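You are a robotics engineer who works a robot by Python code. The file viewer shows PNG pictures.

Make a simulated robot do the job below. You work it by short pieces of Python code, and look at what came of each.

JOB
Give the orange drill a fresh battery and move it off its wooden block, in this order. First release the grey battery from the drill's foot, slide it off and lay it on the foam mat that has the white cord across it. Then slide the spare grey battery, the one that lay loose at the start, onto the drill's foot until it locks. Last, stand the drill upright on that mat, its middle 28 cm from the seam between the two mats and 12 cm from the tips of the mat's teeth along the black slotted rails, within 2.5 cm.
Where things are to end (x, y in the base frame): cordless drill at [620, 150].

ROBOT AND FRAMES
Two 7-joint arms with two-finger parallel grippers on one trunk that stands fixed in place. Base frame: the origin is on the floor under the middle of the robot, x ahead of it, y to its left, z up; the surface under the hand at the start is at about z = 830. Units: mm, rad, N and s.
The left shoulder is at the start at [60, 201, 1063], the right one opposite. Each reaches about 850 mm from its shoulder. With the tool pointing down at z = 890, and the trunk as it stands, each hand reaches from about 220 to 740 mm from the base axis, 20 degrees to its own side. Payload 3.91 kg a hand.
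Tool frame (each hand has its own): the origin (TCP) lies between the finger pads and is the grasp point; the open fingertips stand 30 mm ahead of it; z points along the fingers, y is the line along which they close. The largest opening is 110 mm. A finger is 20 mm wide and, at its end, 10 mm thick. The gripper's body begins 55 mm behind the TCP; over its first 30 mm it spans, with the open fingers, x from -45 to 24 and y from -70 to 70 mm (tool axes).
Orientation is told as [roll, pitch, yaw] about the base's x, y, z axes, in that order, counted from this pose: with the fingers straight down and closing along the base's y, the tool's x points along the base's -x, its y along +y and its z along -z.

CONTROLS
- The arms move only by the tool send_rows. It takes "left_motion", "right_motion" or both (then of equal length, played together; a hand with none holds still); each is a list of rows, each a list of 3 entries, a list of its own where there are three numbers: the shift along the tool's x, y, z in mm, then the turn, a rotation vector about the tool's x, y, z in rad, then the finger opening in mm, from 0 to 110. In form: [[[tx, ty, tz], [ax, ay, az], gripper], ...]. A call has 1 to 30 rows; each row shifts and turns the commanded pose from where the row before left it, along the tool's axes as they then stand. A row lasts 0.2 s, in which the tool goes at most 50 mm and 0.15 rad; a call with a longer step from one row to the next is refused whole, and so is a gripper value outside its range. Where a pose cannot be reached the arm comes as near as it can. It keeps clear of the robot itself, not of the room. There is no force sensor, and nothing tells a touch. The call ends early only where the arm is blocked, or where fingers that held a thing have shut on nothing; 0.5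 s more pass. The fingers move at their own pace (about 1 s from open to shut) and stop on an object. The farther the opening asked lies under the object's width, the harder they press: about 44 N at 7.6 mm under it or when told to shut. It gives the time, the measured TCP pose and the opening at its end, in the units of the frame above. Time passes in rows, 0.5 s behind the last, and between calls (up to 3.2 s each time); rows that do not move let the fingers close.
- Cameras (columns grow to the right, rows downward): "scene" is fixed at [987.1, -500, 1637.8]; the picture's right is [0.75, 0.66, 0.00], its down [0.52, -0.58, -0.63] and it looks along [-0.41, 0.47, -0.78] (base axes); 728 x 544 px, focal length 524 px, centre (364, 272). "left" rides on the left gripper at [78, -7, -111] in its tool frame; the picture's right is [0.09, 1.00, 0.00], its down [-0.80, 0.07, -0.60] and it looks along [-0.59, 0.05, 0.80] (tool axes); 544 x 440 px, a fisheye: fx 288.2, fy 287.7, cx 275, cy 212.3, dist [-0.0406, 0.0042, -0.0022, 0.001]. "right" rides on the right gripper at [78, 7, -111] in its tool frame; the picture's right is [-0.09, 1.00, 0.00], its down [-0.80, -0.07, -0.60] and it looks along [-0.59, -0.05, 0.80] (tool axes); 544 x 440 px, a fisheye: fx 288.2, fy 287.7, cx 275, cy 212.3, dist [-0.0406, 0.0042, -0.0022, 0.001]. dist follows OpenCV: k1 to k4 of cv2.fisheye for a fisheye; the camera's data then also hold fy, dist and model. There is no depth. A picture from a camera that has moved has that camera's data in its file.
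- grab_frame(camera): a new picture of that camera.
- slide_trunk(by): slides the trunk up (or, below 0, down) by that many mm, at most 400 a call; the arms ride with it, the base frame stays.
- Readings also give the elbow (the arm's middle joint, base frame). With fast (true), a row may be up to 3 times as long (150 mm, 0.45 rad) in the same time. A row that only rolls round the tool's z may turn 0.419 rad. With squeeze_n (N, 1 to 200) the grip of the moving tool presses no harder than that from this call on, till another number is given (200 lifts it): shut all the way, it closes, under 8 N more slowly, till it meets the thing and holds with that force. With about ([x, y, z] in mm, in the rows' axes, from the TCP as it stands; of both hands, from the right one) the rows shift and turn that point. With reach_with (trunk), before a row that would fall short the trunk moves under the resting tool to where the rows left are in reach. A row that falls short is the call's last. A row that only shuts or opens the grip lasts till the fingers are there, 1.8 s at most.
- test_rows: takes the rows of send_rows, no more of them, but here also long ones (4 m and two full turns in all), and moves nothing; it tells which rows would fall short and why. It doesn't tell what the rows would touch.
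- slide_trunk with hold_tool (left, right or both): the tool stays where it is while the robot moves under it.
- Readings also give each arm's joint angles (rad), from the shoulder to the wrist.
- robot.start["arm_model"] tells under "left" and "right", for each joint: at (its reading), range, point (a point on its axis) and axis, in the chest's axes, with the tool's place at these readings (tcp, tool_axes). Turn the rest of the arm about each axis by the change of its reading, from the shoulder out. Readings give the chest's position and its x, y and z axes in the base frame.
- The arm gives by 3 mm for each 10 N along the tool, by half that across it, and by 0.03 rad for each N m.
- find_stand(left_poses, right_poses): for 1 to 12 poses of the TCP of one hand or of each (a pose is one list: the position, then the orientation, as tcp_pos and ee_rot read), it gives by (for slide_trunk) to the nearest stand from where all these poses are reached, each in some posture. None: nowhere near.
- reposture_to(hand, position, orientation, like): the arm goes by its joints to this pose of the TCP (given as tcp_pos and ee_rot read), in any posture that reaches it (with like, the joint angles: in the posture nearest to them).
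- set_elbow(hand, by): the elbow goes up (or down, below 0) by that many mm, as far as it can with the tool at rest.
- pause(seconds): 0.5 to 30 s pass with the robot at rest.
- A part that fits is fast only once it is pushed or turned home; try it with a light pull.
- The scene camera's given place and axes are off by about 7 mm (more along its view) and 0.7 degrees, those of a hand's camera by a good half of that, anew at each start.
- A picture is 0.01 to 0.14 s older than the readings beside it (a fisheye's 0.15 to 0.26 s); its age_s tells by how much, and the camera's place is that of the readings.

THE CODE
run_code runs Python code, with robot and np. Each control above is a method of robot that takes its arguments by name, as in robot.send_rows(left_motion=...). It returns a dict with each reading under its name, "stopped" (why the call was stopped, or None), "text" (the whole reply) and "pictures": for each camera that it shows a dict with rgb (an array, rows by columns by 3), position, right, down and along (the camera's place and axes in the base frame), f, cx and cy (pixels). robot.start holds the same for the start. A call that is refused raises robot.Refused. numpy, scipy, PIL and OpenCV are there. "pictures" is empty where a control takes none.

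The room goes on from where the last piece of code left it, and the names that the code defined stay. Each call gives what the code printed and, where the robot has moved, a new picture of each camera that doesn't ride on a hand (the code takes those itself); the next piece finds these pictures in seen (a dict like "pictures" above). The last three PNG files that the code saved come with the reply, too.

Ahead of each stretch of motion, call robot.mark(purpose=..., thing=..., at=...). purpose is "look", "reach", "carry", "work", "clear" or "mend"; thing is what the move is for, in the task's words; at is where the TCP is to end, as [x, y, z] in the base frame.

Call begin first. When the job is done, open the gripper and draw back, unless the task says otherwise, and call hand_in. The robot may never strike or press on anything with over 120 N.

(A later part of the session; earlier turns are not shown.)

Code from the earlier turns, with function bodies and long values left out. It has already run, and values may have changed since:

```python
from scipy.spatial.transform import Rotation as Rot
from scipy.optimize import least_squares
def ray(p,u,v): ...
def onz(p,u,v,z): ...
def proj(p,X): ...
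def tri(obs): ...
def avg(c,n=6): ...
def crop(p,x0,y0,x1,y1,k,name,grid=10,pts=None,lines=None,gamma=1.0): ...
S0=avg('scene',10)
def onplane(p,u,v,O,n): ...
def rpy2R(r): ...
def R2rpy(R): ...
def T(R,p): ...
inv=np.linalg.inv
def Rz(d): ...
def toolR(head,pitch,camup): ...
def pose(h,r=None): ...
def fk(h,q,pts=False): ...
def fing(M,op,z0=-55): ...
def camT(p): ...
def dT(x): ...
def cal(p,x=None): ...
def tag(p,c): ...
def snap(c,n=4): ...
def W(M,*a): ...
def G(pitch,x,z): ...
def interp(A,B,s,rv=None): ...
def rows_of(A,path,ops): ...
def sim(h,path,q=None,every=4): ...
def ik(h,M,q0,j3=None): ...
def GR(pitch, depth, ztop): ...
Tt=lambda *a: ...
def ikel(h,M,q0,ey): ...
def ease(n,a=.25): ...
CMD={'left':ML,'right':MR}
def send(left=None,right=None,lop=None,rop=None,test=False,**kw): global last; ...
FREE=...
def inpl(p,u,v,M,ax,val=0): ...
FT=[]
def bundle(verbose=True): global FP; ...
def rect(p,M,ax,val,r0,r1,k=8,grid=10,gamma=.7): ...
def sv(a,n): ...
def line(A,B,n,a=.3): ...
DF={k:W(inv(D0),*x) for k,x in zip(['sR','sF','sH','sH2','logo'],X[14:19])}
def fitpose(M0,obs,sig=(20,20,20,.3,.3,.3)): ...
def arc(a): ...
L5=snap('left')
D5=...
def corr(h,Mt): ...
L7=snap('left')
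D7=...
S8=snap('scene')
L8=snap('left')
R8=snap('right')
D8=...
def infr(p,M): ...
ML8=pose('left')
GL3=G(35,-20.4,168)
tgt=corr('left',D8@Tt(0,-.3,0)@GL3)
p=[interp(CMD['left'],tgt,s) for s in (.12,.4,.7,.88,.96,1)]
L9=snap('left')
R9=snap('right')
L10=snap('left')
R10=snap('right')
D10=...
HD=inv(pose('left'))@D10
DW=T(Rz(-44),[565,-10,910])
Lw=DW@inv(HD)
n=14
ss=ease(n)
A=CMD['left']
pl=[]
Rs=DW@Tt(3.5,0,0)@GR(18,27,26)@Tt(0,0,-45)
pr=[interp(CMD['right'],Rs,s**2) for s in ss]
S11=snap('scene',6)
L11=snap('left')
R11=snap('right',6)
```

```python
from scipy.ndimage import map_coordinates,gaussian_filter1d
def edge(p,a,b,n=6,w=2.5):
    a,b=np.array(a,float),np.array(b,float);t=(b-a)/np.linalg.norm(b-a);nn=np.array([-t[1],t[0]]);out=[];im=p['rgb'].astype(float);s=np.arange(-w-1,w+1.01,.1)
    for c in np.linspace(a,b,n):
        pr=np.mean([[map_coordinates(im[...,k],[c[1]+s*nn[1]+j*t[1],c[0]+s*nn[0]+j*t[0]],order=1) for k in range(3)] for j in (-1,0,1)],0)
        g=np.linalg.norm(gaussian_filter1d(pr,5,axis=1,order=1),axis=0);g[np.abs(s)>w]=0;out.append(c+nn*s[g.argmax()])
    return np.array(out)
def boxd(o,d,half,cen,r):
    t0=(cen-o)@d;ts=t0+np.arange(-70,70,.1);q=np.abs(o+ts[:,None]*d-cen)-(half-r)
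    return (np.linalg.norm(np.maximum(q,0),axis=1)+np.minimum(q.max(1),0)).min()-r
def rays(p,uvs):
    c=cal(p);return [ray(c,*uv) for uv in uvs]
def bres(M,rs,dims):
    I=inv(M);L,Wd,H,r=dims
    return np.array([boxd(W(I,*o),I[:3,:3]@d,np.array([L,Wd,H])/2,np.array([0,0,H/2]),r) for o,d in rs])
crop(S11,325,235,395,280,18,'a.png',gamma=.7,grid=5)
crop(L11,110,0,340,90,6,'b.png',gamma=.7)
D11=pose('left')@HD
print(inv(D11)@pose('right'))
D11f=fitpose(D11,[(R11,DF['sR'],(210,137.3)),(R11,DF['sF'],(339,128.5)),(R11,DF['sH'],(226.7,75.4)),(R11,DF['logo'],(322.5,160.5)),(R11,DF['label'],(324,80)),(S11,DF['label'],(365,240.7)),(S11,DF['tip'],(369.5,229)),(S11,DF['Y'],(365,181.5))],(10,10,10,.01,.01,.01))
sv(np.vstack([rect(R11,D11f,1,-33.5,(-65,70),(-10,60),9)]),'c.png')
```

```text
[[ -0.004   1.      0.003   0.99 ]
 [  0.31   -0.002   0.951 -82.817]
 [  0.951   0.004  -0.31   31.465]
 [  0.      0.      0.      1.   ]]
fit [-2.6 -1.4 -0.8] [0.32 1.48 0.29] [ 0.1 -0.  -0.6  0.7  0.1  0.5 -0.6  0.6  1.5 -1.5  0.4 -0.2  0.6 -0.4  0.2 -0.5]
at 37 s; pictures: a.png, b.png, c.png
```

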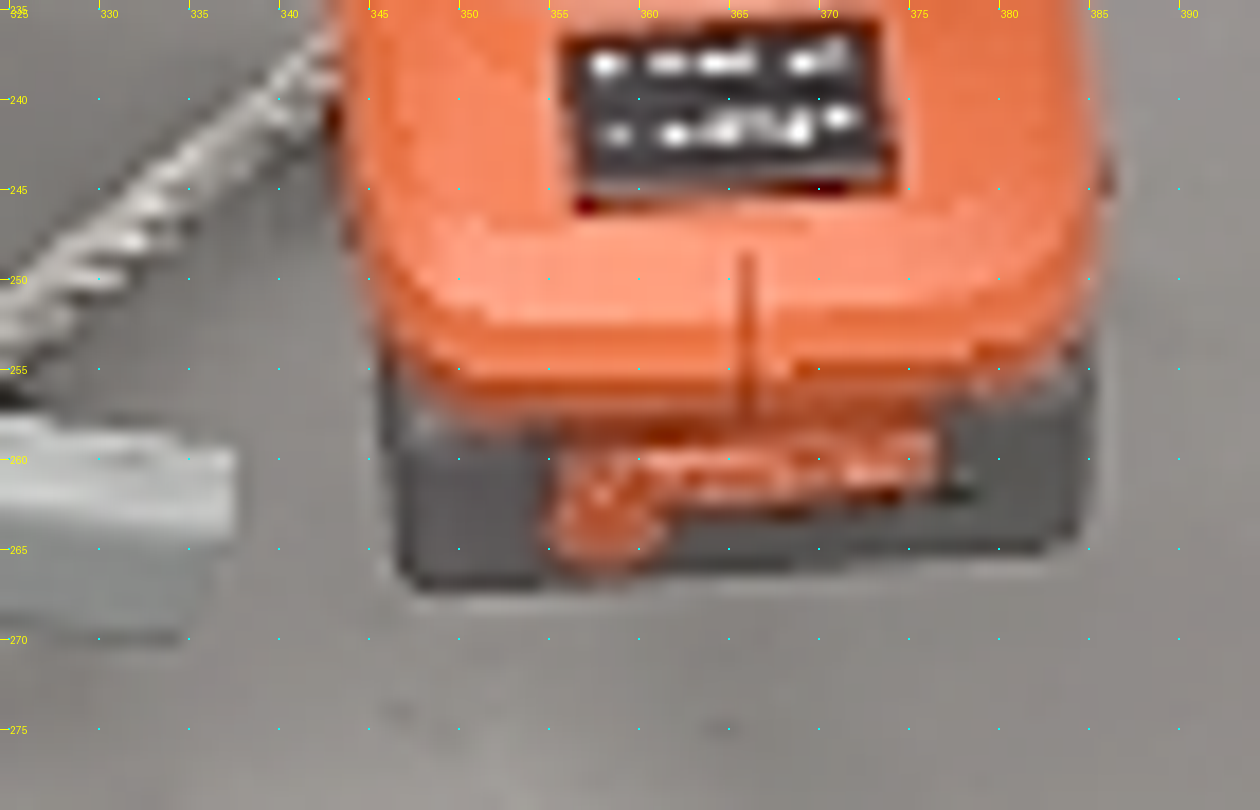

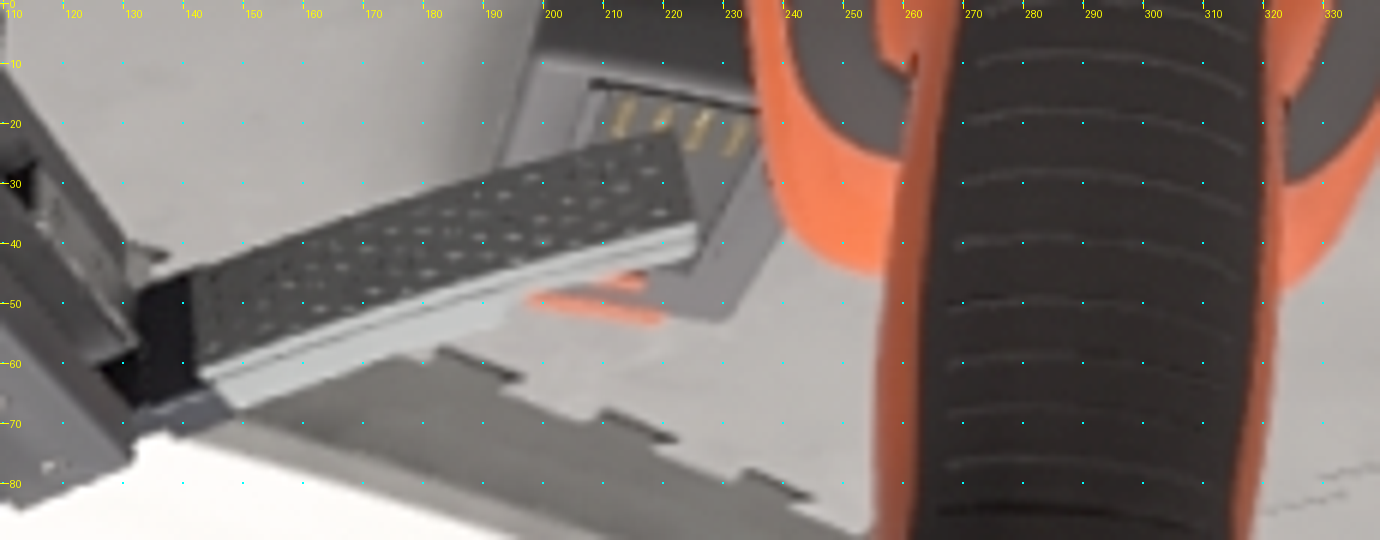

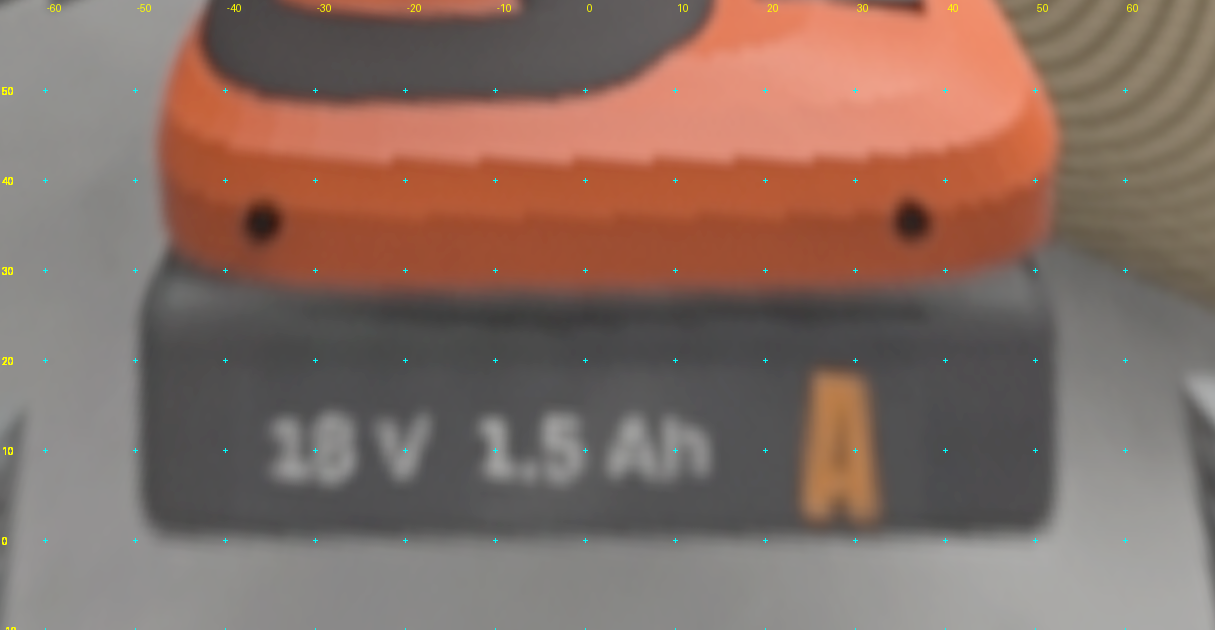

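```python
MR11=pose('right');ML11=pose('left')
FT+=[(S11,MR11,np.array([10,55,30.]),(337.6,259.4)),(L11,MR11,np.array([10,55,30.]),(225.6,36.3)),(L11,MR11,np.array([-10,55,30.]),(222,20.3))]
FREE[11][0].append((R11,(414.5,84.5)));FREE[12][0].append((R11,(338.3,61)));FREE[13][0].append((R11,(389,24.3)));FREE[10][0].append((R11,(398,144.5)))
FREE+=[([(S0,(529.5,356.5)),(R11,(438.7,40.5))],None)]
X=bundle(False);print(X[[0,1,10,11,12,13]])
eR=np.vstack([edge(R11,(193.5,156),(199.5,172),4),edge(R11,(215,178.7),(345,170),8),edge(R11,(362,147),(359,163),4)])
eS=np.vstack([edge(S11,(349,267.4),(381,265.4),6,1.5),edge(S11,(345.7,258),(346.3,264),3,1.5),edge(S11,(385.3,256),(384.7,262),3,1.5)])
rsR,rsS=rays(R11,eR),rays(S11,eS)
def f(x):
    M=D11@dT(x[:6]);d=(x[6],x[7],26.5,3.5)
    return np.r_[bres(M,rsR,d)/.3,bres(M,rsS,d)/1.,x[3:6]/.015,(x[6]-101)/1.5,(x[7]-67.5)/1]
s=least_squares(f,np.r_[np.zeros(6),101,67.5],diff_step=None,x_scale=[1,1,1,.01,.01,.01,1,1]);print(s.x[:3],np.degrees(s.x[3:6]),s.x[6:],s.fun.round(1))
B11=D11@dT(s.x[:6]);print(inv(B11)@MR11)
print('tips (cam)',[inpl(R11,*uv,MR11,2,29.5) for uv in [(177,167.3),(185.3,196.5),(382.3,150.3),(379.6,181)]])
print('scene tips',[inpl(S11,*uv,MR11,0,x) for uv,x in [((337.6,259.4),10),((334.3,214),10),((332,221),-10)]])
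print('button (scene)',[inpl(S11,*uv,B11,0,x) for uv,x in [((366,262.8),57),((366,259.6),57),((355.5,260),57),((376.7,259.5),57)]],'foot',inpl(S11,366,255.3,B11,2,36),inpl(S11,366,257.5,B11,2,29))
```

```text
scene [3.441 3.377 1.126] [0.075 0.244 0.404]
left [-1.609  0.213  2.887] [-0.196  0.55   0.136]
right [-3.774 -0.25   8.433] [-0.122  0.02   0.198]
FP [-0.206  1.231  0.547]
[[ 647.168 -223.705  861.02 ]
 [ 615.887 -160.95   861.252]
 [ 718.991  -50.856  831.062]
 [ 719.275  -52.293  915.178]
 [ 705.56    31.225  914.661]
 [ 902.924   62.042  915.145]]
[-0.796 -1.312 -1.781] [-0.513  0.725 -0.476] [103.146  68.412] [ 0.  -0.   0.2  0.2 -0.3 -0.1  0.2  0.1 -0.1 -0.1  0.1 -0.6  0.1  0.1 -0.2 -0.3  0.6  1.   0.2  0.7 -0.1  0.2  1.4  0.9  0.4  0.4  0.3  0.3 -0.6  0.8 -0.6
  1.4  0.9]
[[ -0.018   1.     -0.001   2.048]
 [  0.302   0.006   0.953 -81.784]
 [  0.953   0.017  -0.302  32.54 ]
 [  0.      0.      0.      1.   ]]
tips (cam) [array([  9.8, -56. ,  29.5]), array([ -9.3, -56.2,  29.5]), array([10.1, 54.3, 29.5]), array([-9. , 54.6, 29.5])]
scene tips [array([10. , 56.6, 29.7]), array([ 10. , -54.8,  29.5]), array([-10. , -56.1,  30.6])]
button (scene) [array([57. , -0.6, 18.6]), array([57. , -0.7, 27.5]), array([ 57., -19.,  28.]), array([57. , 18.1, 26.1])] foot [54.4 -0.6 36. ] [53.5 -0.4 29. ]
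at 37 s; pictures: none, as the robot has not moved
```

```python
B11m=D11@dT(s.x[:6]*[1,1,1,.3,.6,.6])
g=lambda d:Tt(4.5,0,0)@GR(11,d,26)
tgt=corr('right',B11m@g(10))
robot.mark(purpose='reach',thing='grey battery on the drill',at=(B11m@g(30))[:3,3].round().tolist())
A=CMD['right'];p=[]
mid=corr('right',B11m@g(-4))
p=[interp(A,mid,.35),interp(A,mid,.8),interp(mid,tgt,.2),interp(mid,tgt,.7),tgt]
r=send(right=p)
S12=snap('scene',6);L12=snap('left');R12=snap('right',6)
crop(R12,140,60,440,230,5,'a.png',gamma=.6,grid=10);crop(S12,315,200,395,285,13,'b.png',gamma=.7,grid=5);crop(L12,110,0,340,90,6,'c.png',gamma=.7)
```

```text
time: 38.7
left_tcp_pos: [553.8, 2.1, 1081.1]
left_ee_rot: [0.061, -0.962, -0.822]
left_opening: 56.5
left_joint angles: [-0.164, 0.468, 0.213, 1.817, 0.229, 0.12, -0.817]
left_elbow: [214.3, 281.5, 1354.3]
right_tcp_pos: [529.1, -55.3, 928.4]
right_ee_rot: [-0.093, 1.383, -2.423]
right_opening: 110.0
right_joint angles: [-0.14, 0.904, -0.284, 2.039, 2.255, 1.155, 0.093]
right_elbow: [323.6, -240.6, 1272.5]
right joints allow a turn about the tool's z of: [4.363, -4.014]
trunk travel left (down, up): [-507.0, 83.0]
chest position: [4.0, -0.8, 1062.4]
chest axes: [[1.0, 0.0, -0.0028], [0.0, 1.0, 0.0], [0.0028, 0.0, 1.0]]
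left err(tool) [-1.6  3.2  1.1] [-0.87 -0.23  2.05]
right err(tool) [ 0.  -0.4 -2.6] [0.59 0.35 0.22]
at 39 s; pictures: scene, a.png, b.png, c.png
```

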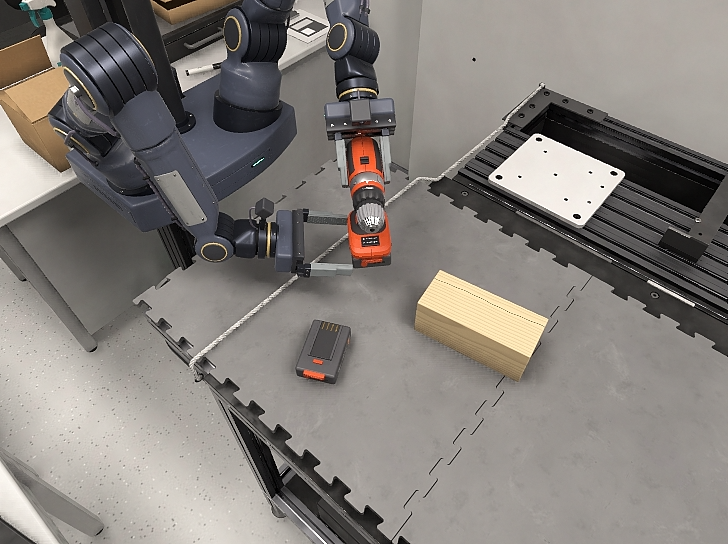

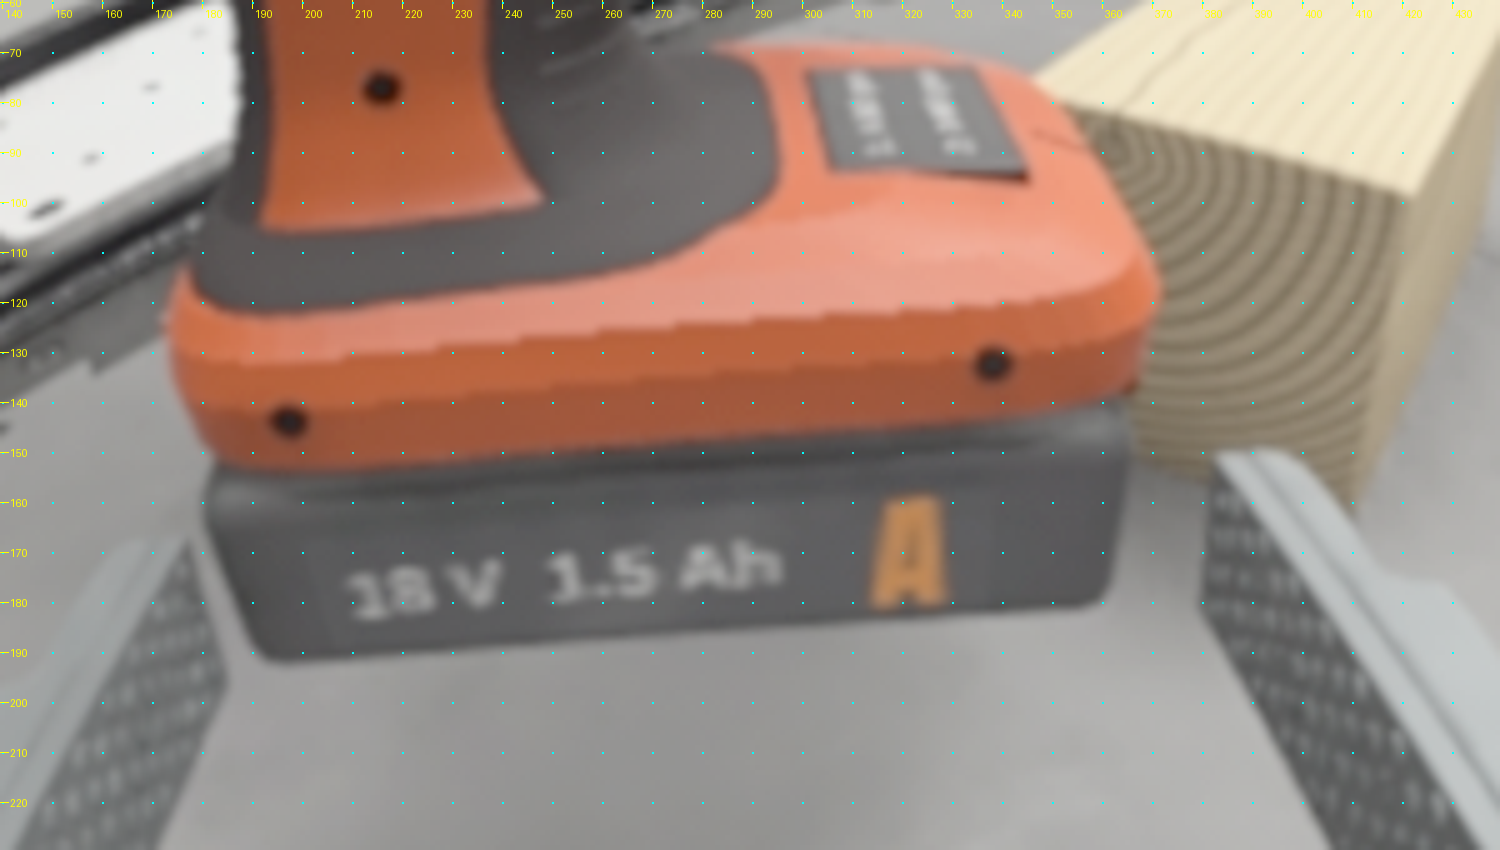

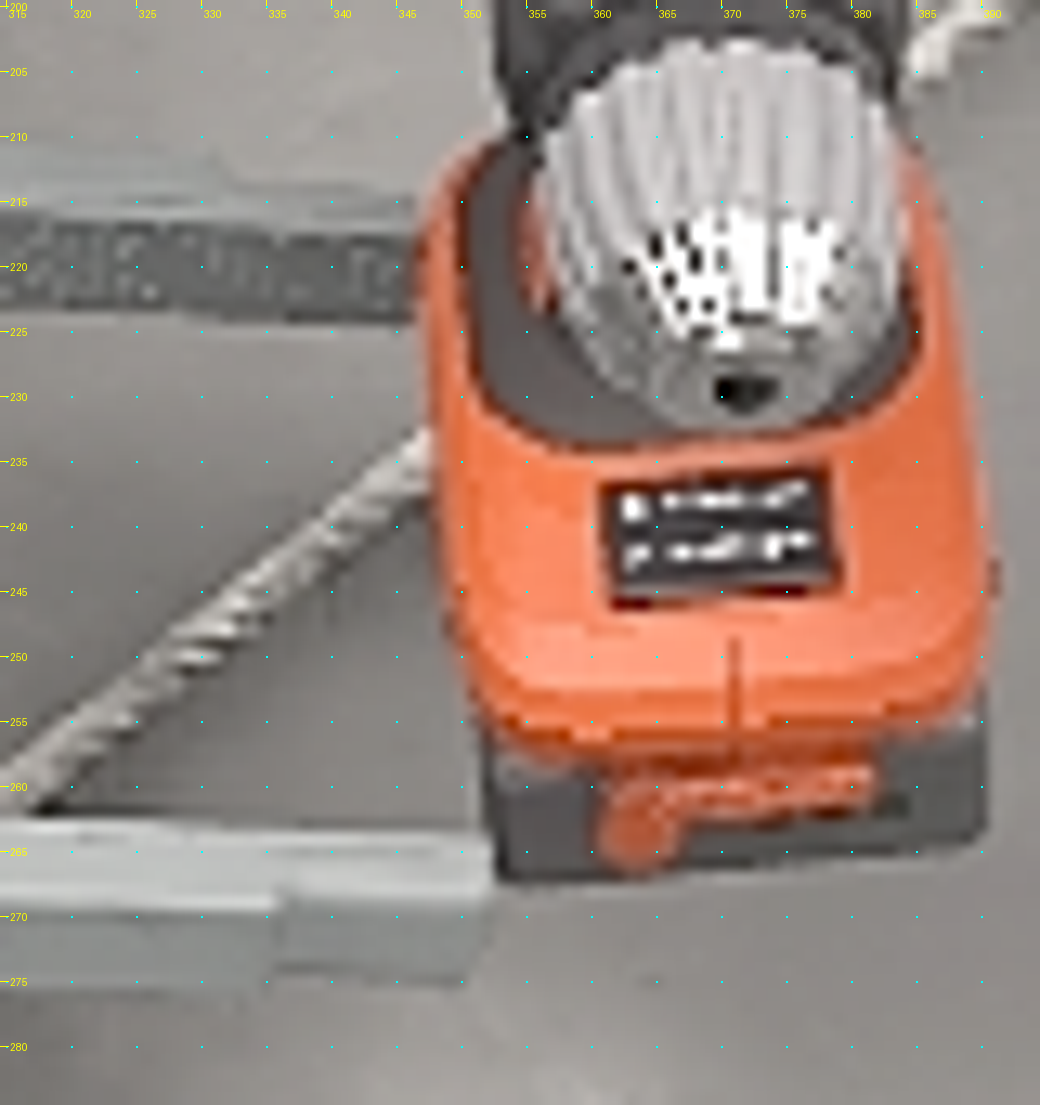

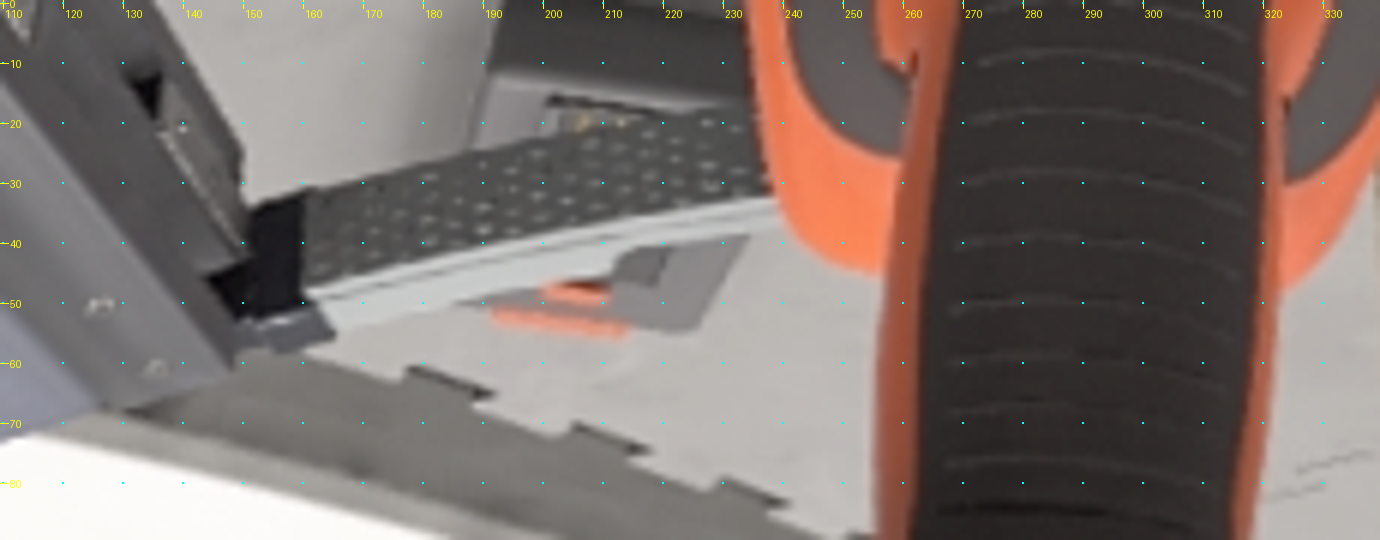

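```python
MR12=pose('right');D12=pose('left')@HD
def fitB(M0,rs,dims=(103,68,26.5,3.5),so=.015,free=True,st=50):
    def f(x):
        M=M0@dT(x[:6]);d=(dims[0]+x[6],dims[1]+x[7],dims[2],dims[3])
        return np.concatenate([bres(M,r,d)/w for r,w in rs]+[x[:3]/st,x[3:6]/so,x[6:]/(1.5 if free else .01)])
    s=least_squares(f,np.zeros(8),x_scale=[1,1,1,.01,.01,.01,1,1]);print('fitB',s.x[:3].round(1),np.degrees(s.x[3:6]).round(2),s.x[6:].round(1),s.fun[:-8].round(1));return M0@dT(s.x[:6])
eR=np.vstack([edge(R12,(182,168),(188.5,185),4),edge(R12,(205,191.5),(350,181.5),8),edge(R12,(365.5,151),(362.3,173),4)])
eS=np.vstack([edge(S12,(355,267.4),(387,264.5),6,1.5),edge(S12,(351.3,257),(351.8,261),3,1.5),edge(S12,(390.6,255),(390.4,261),3,1.5)])
HB=inv(ML11)@B11m
B12=fitB(pose('left')@HB,[(rays(R12,eR),.3),(rays(S12,eS),1)])
print(inv(B12)@MR12)
for y in (-56.1,54.5):print([W(inv(B12)@MR12,x,y,30).round(1) for x in (10,-10)])
print('scene tip',inpl(S12,352.5,263.7,B12,0,60),'button',inpl(S12,371,259.5,B12,0,57.5),inpl(S12,371,262.7,B12,0,57.5))
crop(R12,345,115,395,165,18,'a.png',gamma=.6,grid=5)
print([inpl(R12,367.3,136,B12,1,y) for y in (-19,-17)])
```

```text
fitB [-0.2  1.6  0.2] [-0.03  0.16 -0.25] [-0.3  0.7] [-0.5 -0.  -0.1  0.5 -0.4  0.   0.2  0.3  0.1  0.1 -0.3 -0.4 -0.1  0.1 -0.  -0.3  0.1  0.9  0.2  0.4  0.1 -0.3  0.5  0.4  0.7  0.4 -0.1 -0.1]
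[[  0.006   1.     -0.026   5.115]
 [  0.22    0.024   0.975 -66.628]
 [  0.975  -0.011  -0.22   21.392]
 [  0.      0.      0.      1.   ]]
[array([-51.7, -36.5,  25.2]), array([-51.8, -40.9,   5.7])]
[array([ 58.9, -33.9,  23.9]), array([ 58.8, -38.3,   4.4])]
scene tip [ 60.  -33.5  24.1] button [57.5 -0.9 28.6] [57.5 -1.1 19.9]
[array([ 55.3, -19. ,  23.2]), array([ 56. , -17. ,  21.8])]
at 39 s; pictures: a.png
```

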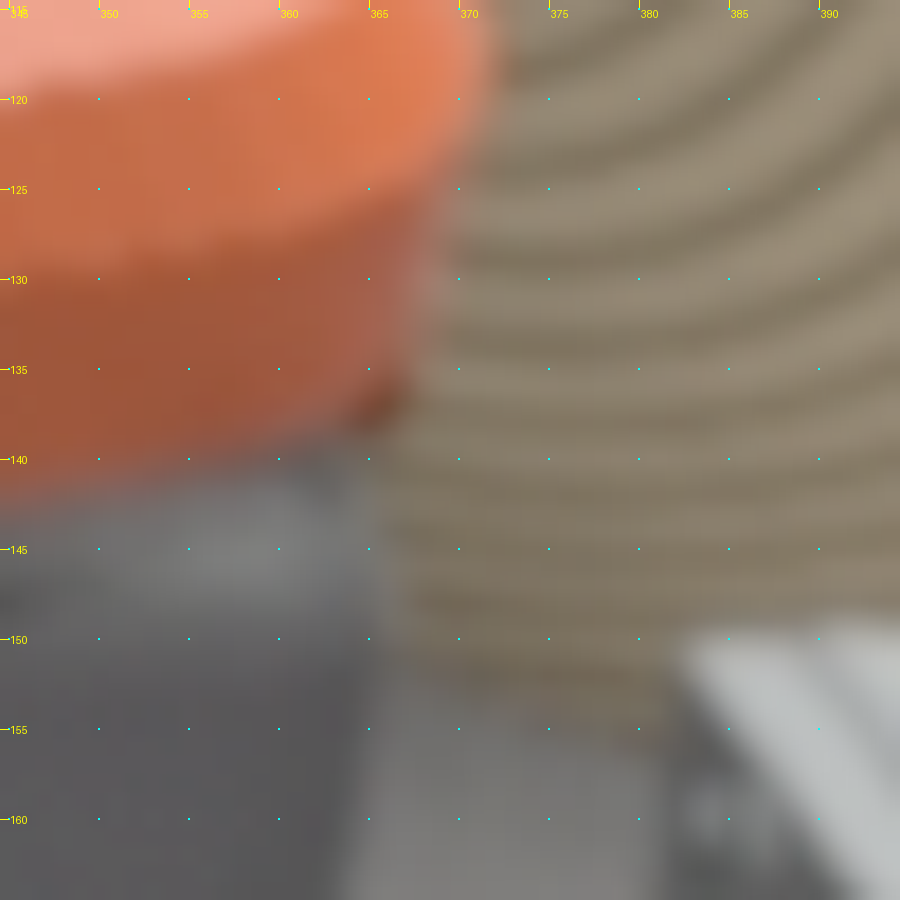

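```python
A=CMD['right']
robot.mark(purpose='mend',thing='grey battery on the drill',at=(A@Tt(0,-2,3))[:3,3].round().tolist())
r=send(right=[A@Tt(*v) for v in [(0,0,-7),(0,-.5,-13),(0,-2.2,-14),(0,-2.2,-9),(0,-2.2,-3),(0,-2.2,1)]])
def ldef():
    d=inv(ML11@HB)@pose('left')@HB;print('foot shift',d[:3,3].round(1),np.degrees(Rot.from_matrix(d[:3,:3]).as_rotvec()).round(2));return d
ldef()
S13=snap('scene',6);R13=snap('right',6)
crop(R13,140,80,440,250,5,'a.png',gamma=.6,grid=10);crop(S13,315,200,395,285,13,'b.png',gamma=.7,grid=5)
```

```text
time: 40.3
left_tcp_pos: [550.5, 1.0, 1082.0]
left_ee_rot: [-0.008, -0.957, -0.761]
left_opening: 56.4
left_joint angles: [-0.154, 0.469, 0.229, 1.813, 0.248, 0.138, -0.803]
left_elbow: [214.0, 283.4, 1356.6]
right_tcp_pos: [529.6, -50.4, 926.9]
right_ee_rot: [-0.069, 1.377, -2.408]
right_opening: 110.0
right_joint angles: [-0.15, 0.909, -0.276, 2.042, 2.285, 1.147, 0.075]
right_elbow: [325.1, -234.7, 1272.7]
right joints allow a turn about the tool's z of: [4.363, -4.014]
trunk travel left (down, up): [-507.0, 83.0]
chest position: [4.0, -0.8, 1062.4]
chest axes: [[1.0, 0.0, -0.0027], [0.0, 1.0, 0.0], [0.0027, 0.0, 1.0]]
left err(tool) [-1.4  0.2 -0.7] [0.22 0.12 0.05]
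right err(tool) [-0.7 -1.3  0.4] [ 0.06 -0.01  0.08]
foot shift [-1.8 -0.9 -0.5] [-0.13  0.11 -0.19]
at 40 s; pictures: scene, a.png, b.png
```

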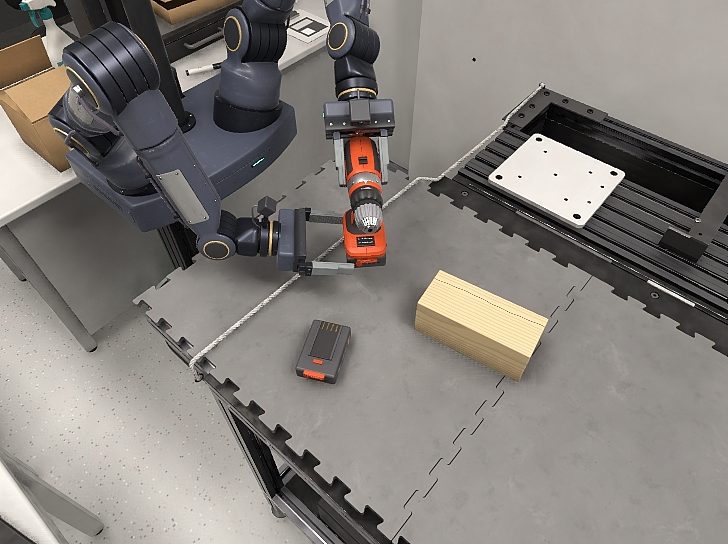

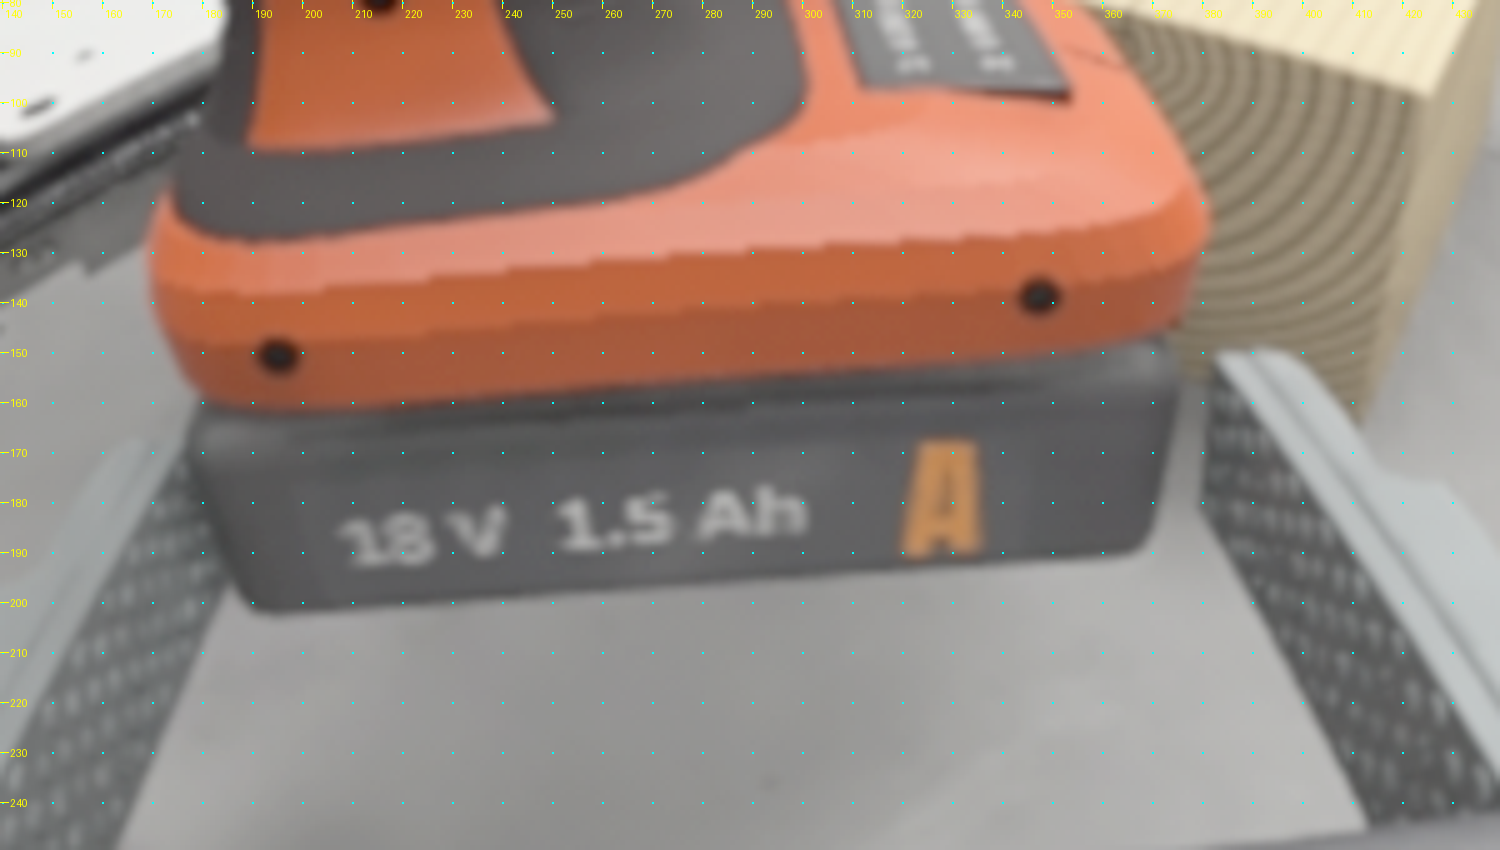

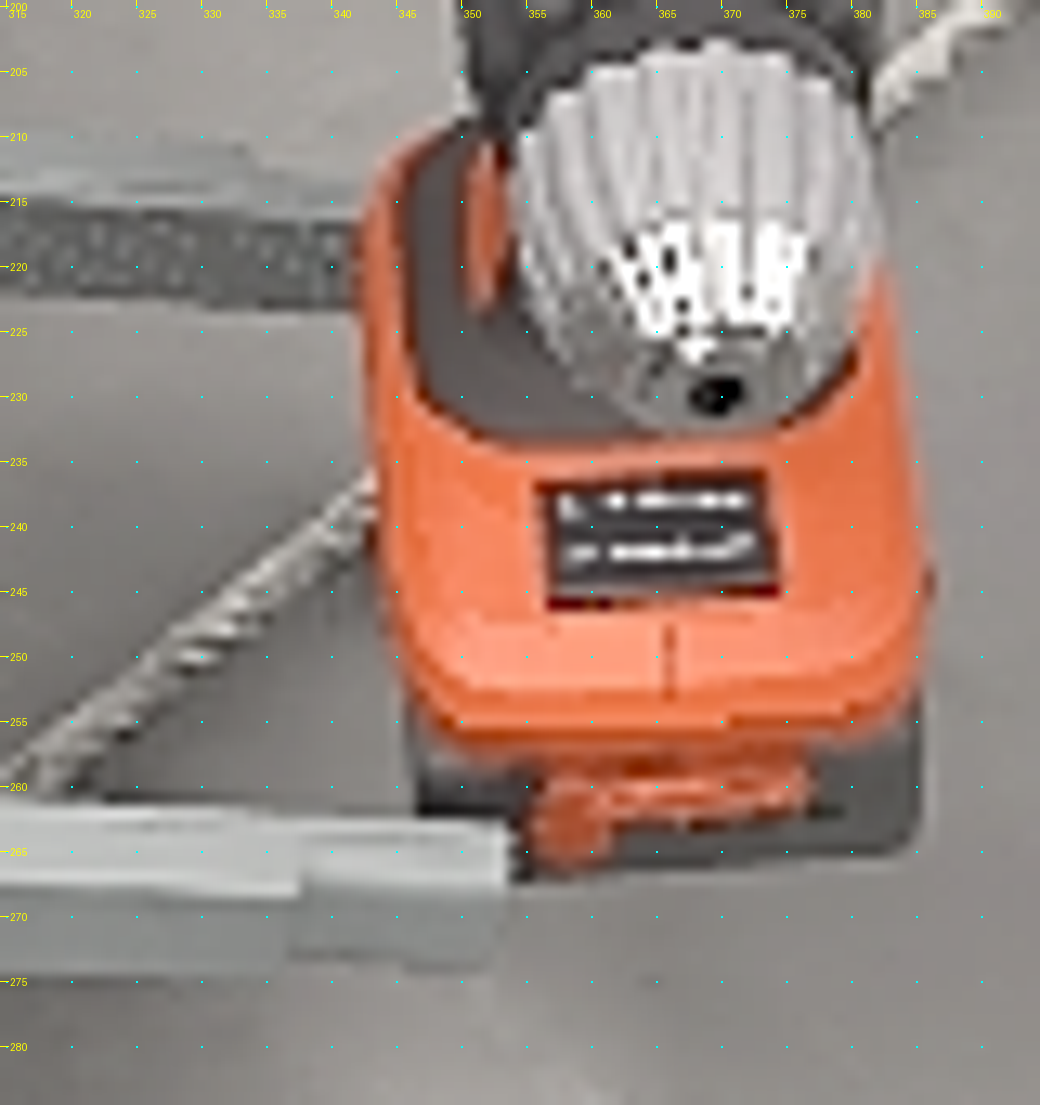

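```python
A=CMD['right']
robot.mark(purpose='reach',thing='release button of the grey battery',at=(A@Tt(0,1,19))[:3,3].round().tolist())
r=send(right=[A@Tt(*v) for v in [(0,1.3,.5),(0,1.3,6),(0,1.2,13),(0,1,19)]])
ldef()
S14=snap('scene',6);R14=snap('right',6)
crop(R14,120,90,440,270,5,'a.png',gamma=.6,grid=10);crop(S14,315,200,395,285,13,'b.png',gamma=.7,grid=5)
```

```text
time: 41.5
left_tcp_pos: [550.6, 1.0, 1081.9]
left_ee_rot: [-0.004, -0.96, -0.762]
left_opening: 56.4
left_joint angles: [-0.152, 0.469, 0.23, 1.813, 0.248, 0.138, -0.805]
left_elbow: [211.0, 281.3, 1350.2]
right_tcp_pos: [543.6, -38.3, 923.4]
right_ee_rot: [-0.071, 1.379, -2.408]
right_opening: 110.0
right_joint angles: [-0.168, 0.939, -0.257, 1.988, 2.311, 1.115, 0.087]
right_elbow: [329.8, -225.6, 1262.8]
right joints allow a turn about the tool's z of: [4.363, -4.014]
trunk travel left (down, up): [-507.0, 83.0]
chest position: [4.0, -0.8, 1062.4]
chest axes: [[1.0, 0.0, -0.0028], [0.0, 1.0, 0.0], [0.0028, 0.0, 1.0]]
left err(tool) [-1.4  0.2 -0.6] [ 0.04 -0.05  0.09]
right err(tool) [-0.6 -0.6  0.2] [0.18 0.11 0.08]
foot shift [-1.2 -0.4 -0.5] [ 0.   -0.06 -0.06]
at 42 s; pictures: scene, a.png, b.png
```

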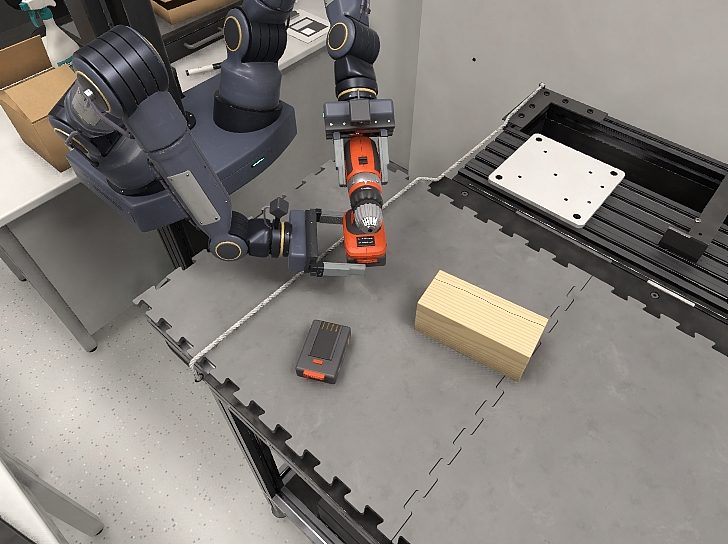

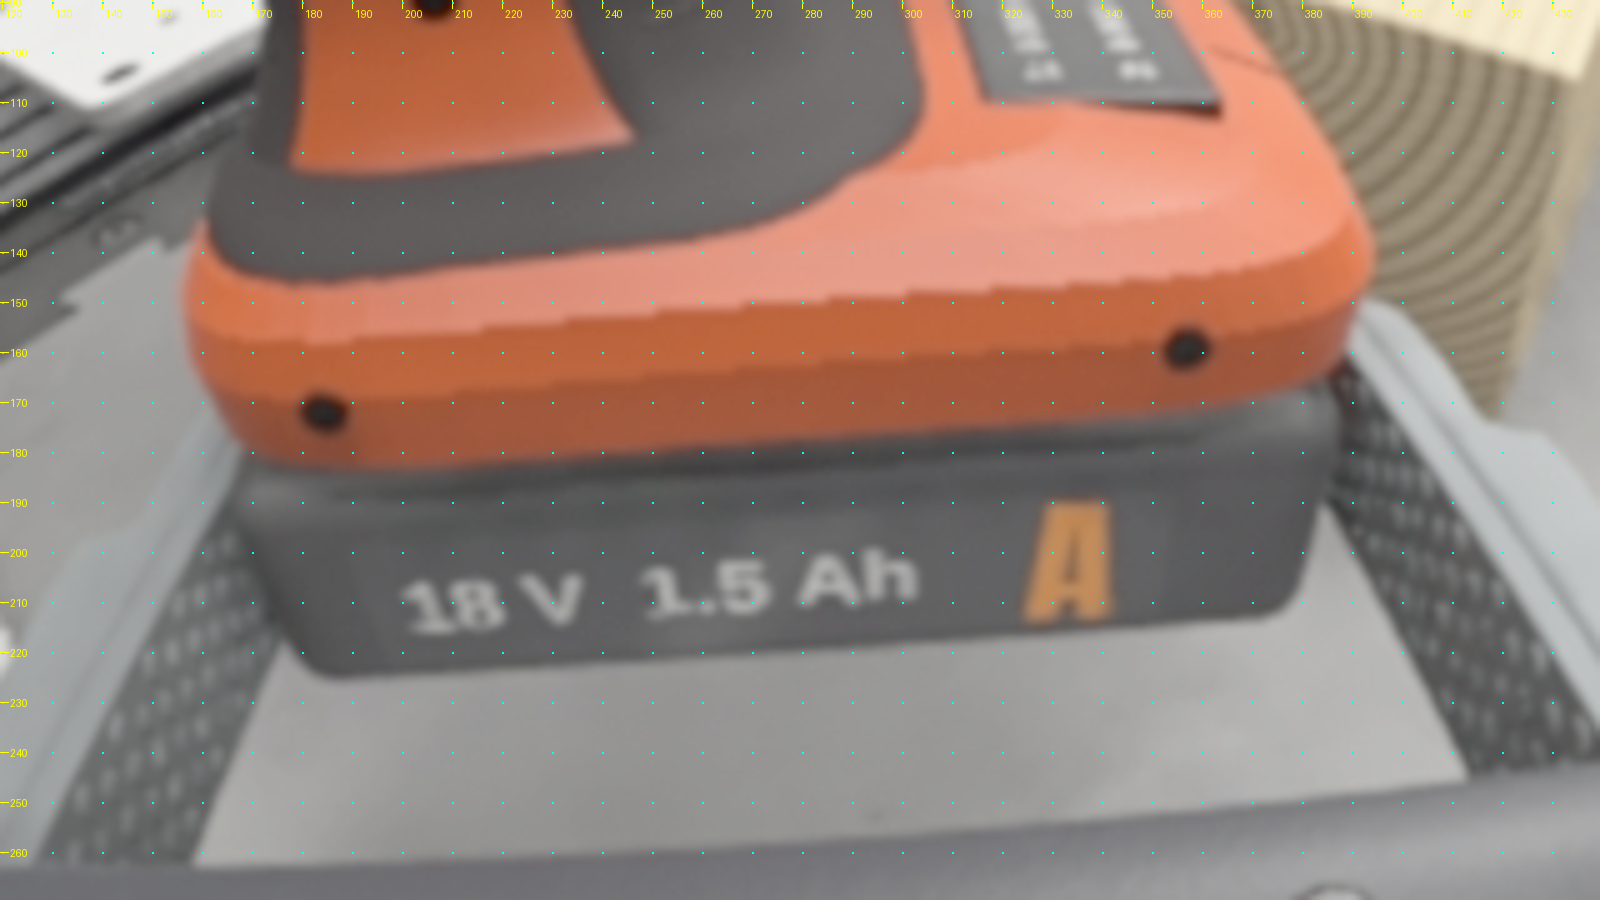

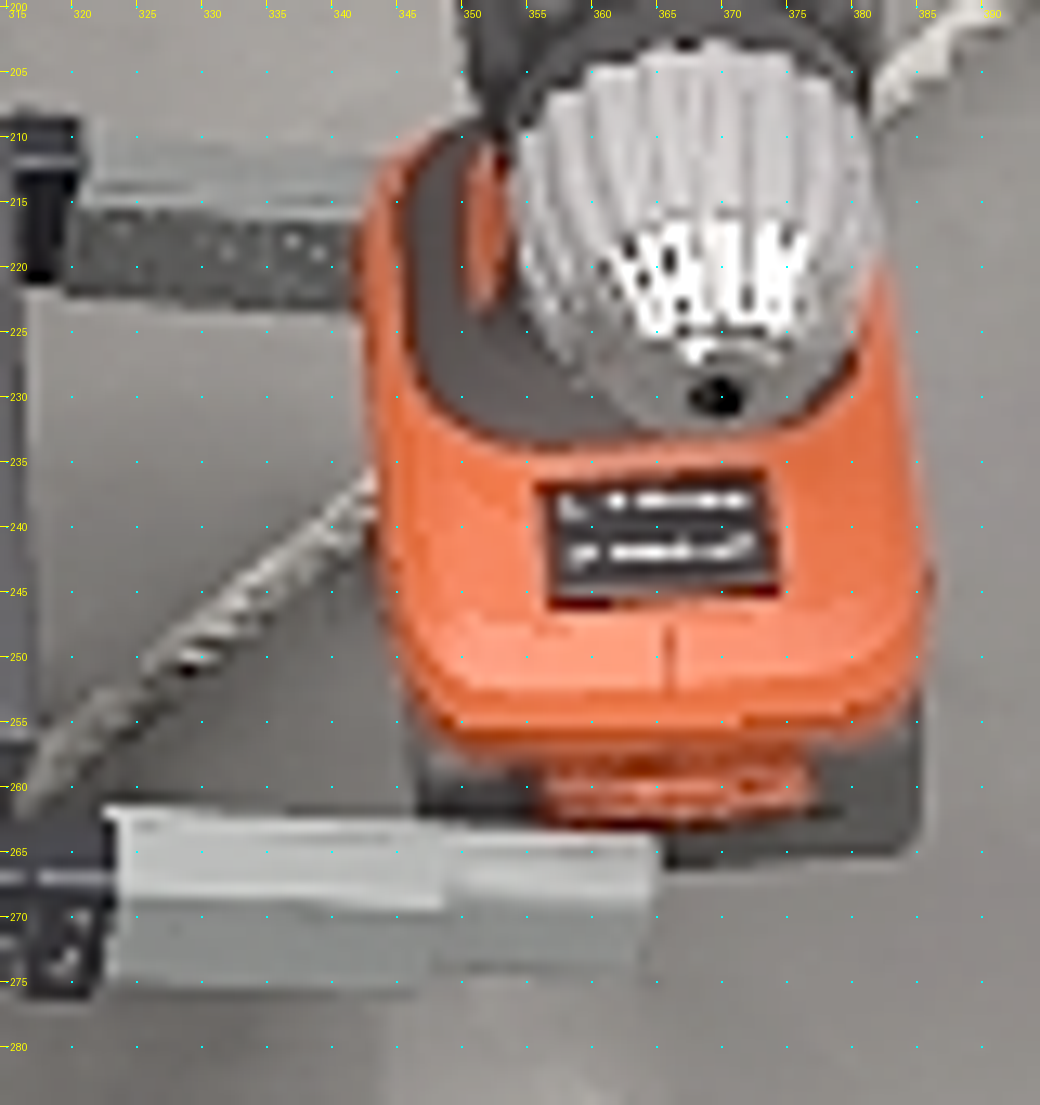

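```python
MR14=pose('right');ML14=pose('left')
eR=np.vstack([edge(R14,(169,204),(175.5,216),3),edge(R14,(197,225),(363,213.5),8),edge(R14,(383,193),(381,202),3)])
eS=np.vstack([edge(S14,(367,266.3),(381,265.4),4,1.5),edge(S14,(345.7,257),(346.2,260.5),3,1.5),edge(S14,(385.3,256),(384.9,262),3,1.5)])
B14=fitB(ML14@HB,[(rays(R14,eR),.3),(rays(S14,eS),1)],dims=(102,68,26.5,3.5))
I=inv(B14)@MR14;print(I)
for y in (-55,55):print([W(I,10,y,z).round(1) for z in (30,15,0,-3)])
# screws by triangulation from the right camera's four views
for k,a in [('sR',[(210,137.3),(197.3,143.7),(195.3,150.7),(184.2,172)]),('sF',[(339,128.5),(338.3,132.2),(347.3,138.8),(357,159.2)])]:
    print(k,tri([(infr(p,p['L']@inv(ML14)@B14),*uv) for p,uv in zip((R11,R12,R13,R14),a)]),inpl(R14,*a[-1],B14,1,-35.3))
print('foot lower edge',inpl(R14,270,178,B14,1,-32),inpl(R14,270,178,B14,2,27.5),'button corner',inpl(R14,389,165,B14,1,-18),inpl(R14,388,174,B14,1,-18))
crop(R14,365,140,415,200,16,'a.png',gamma=.5,grid=5)
```

```text
fitB [0.3 1.3 0.7] [-1.66  0.13 -0.61] [1.2 0.2] [-1.1 -0.1  1.3  0.  -0.1  0.1  0.1  0.2 -0.3 -0.5 -0.9 -0.3 -0.2 -0.5  1.5  1.6  0.5  0.6  1.8  1.4  0.8 -0.3 -0.   0.5]
[[  0.001   1.     -0.018   4.819]
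 [  0.16    0.018   0.987 -35.874]
 [  0.987  -0.004  -0.16   11.945]
 [  0.      0.      0.      1.   ]]
[array([-50.7,  -5.6,  17.3]), array([-50.4, -20.4,  19.7]), array([-50.2, -35.3,  22. ]), array([-50.1, -38.2,  22.5])]
[array([59.3, -3.7, 16.8]), array([ 59.6, -18.5,  19.2]), array([ 59.8, -33.3,  21.6]), array([ 59.9, -36.3,  22.1])]
sR (array([-36.398, -34.024,  34.726]), [1.2, 0.4, 1.0, 0.6]) [-35.4 -35.3  36.4]
sF (array([ 33.759, -41.905,  40.055]), [0.5, 0.4, 0.5, 0.7]) [ 35.4 -35.3  36.1]
foot lower edge [ -0.5 -32.   26.5] [ -0.4 -33.3  27.5] button corner [ 57.7 -18.   19.3] [ 58.1 -18.   13.6]
at 42 s; pictures: a.png
```

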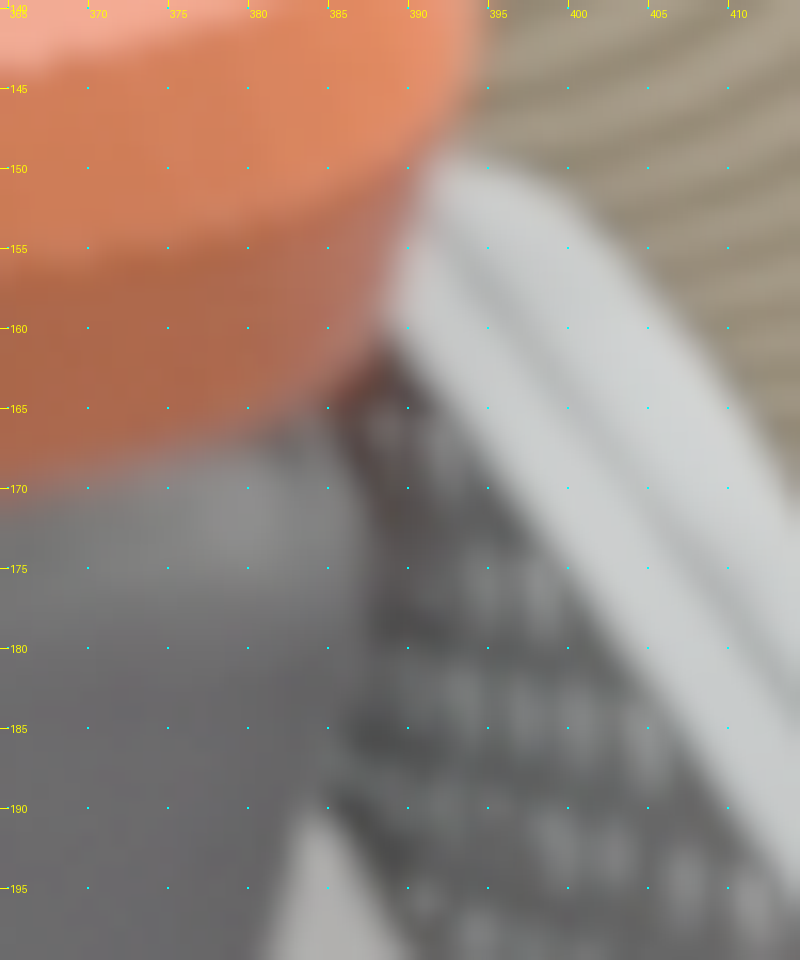

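```python
A=CMD['right']
robot.mark(purpose='work',thing='release button of the grey battery',at=(A@Tt(3,-3,0))[:3,3].round().tolist())
r=send(right=[A@Tt(*v) for v in [(2.8,0,-.5),(2.8,0,-.5),(2.8,-1,-.5),(2.8,-3,-.5),(2.8,-3,-.5),(2.8,-3,-.5)]],rop=[110,110,0,0,0,0])
ldef()
S15=snap('scene',6);R15=snap('right',6);L15=snap('left');MR15=pose('right');ML15=pose('left')
crop(R15,120,90,440,270,5,'a.png',gamma=.6,grid=10);crop(S15,315,200,395,285,13,'b.png',gamma=.7,grid=5)
```

```text
time: 43.3
left_tcp_pos: [550.3, 1.3, 1082.2]
left_ee_rot: [-0.006, -0.958, -0.761]
left_opening: 56.4
left_joint angles: [-0.154, 0.468, 0.229, 1.812, 0.248, 0.141, -0.803]
left_elbow: [213.9, 285.4, 1354.1]
right_tcp_pos: [541.7, -37.7, 925.6]
right_ee_rot: [-0.09, 1.376, -2.433]
right_opening: 104.4
right_joint angles: [-0.173, 0.929, -0.253, 1.998, 2.318, 1.11, 0.087]
right_elbow: [327.6, -227.2, 1266.4]
right joints allow a turn about the tool's z of: [4.363, -4.014]
trunk travel left (down, up): [-507.0, 83.0]
chest position: [4.0, -0.8, 1062.4]
chest axes: [[1.0, 0.0, -0.0027], [0.0, 1.0, 0.0], [0.0027, 0.0, 1.0]]
left err(tool) [-1.4  0.2 -1.1] [0.11 0.06 0.05]
right err(tool) [-1.4  0.6 -0.6] [-0.14 -0.04  0.36]
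foot shift [-1.9 -0.6 -0.2] [-0.07  0.06 -0.09]
at 43 s; pictures: scene, a.png, b.png
```

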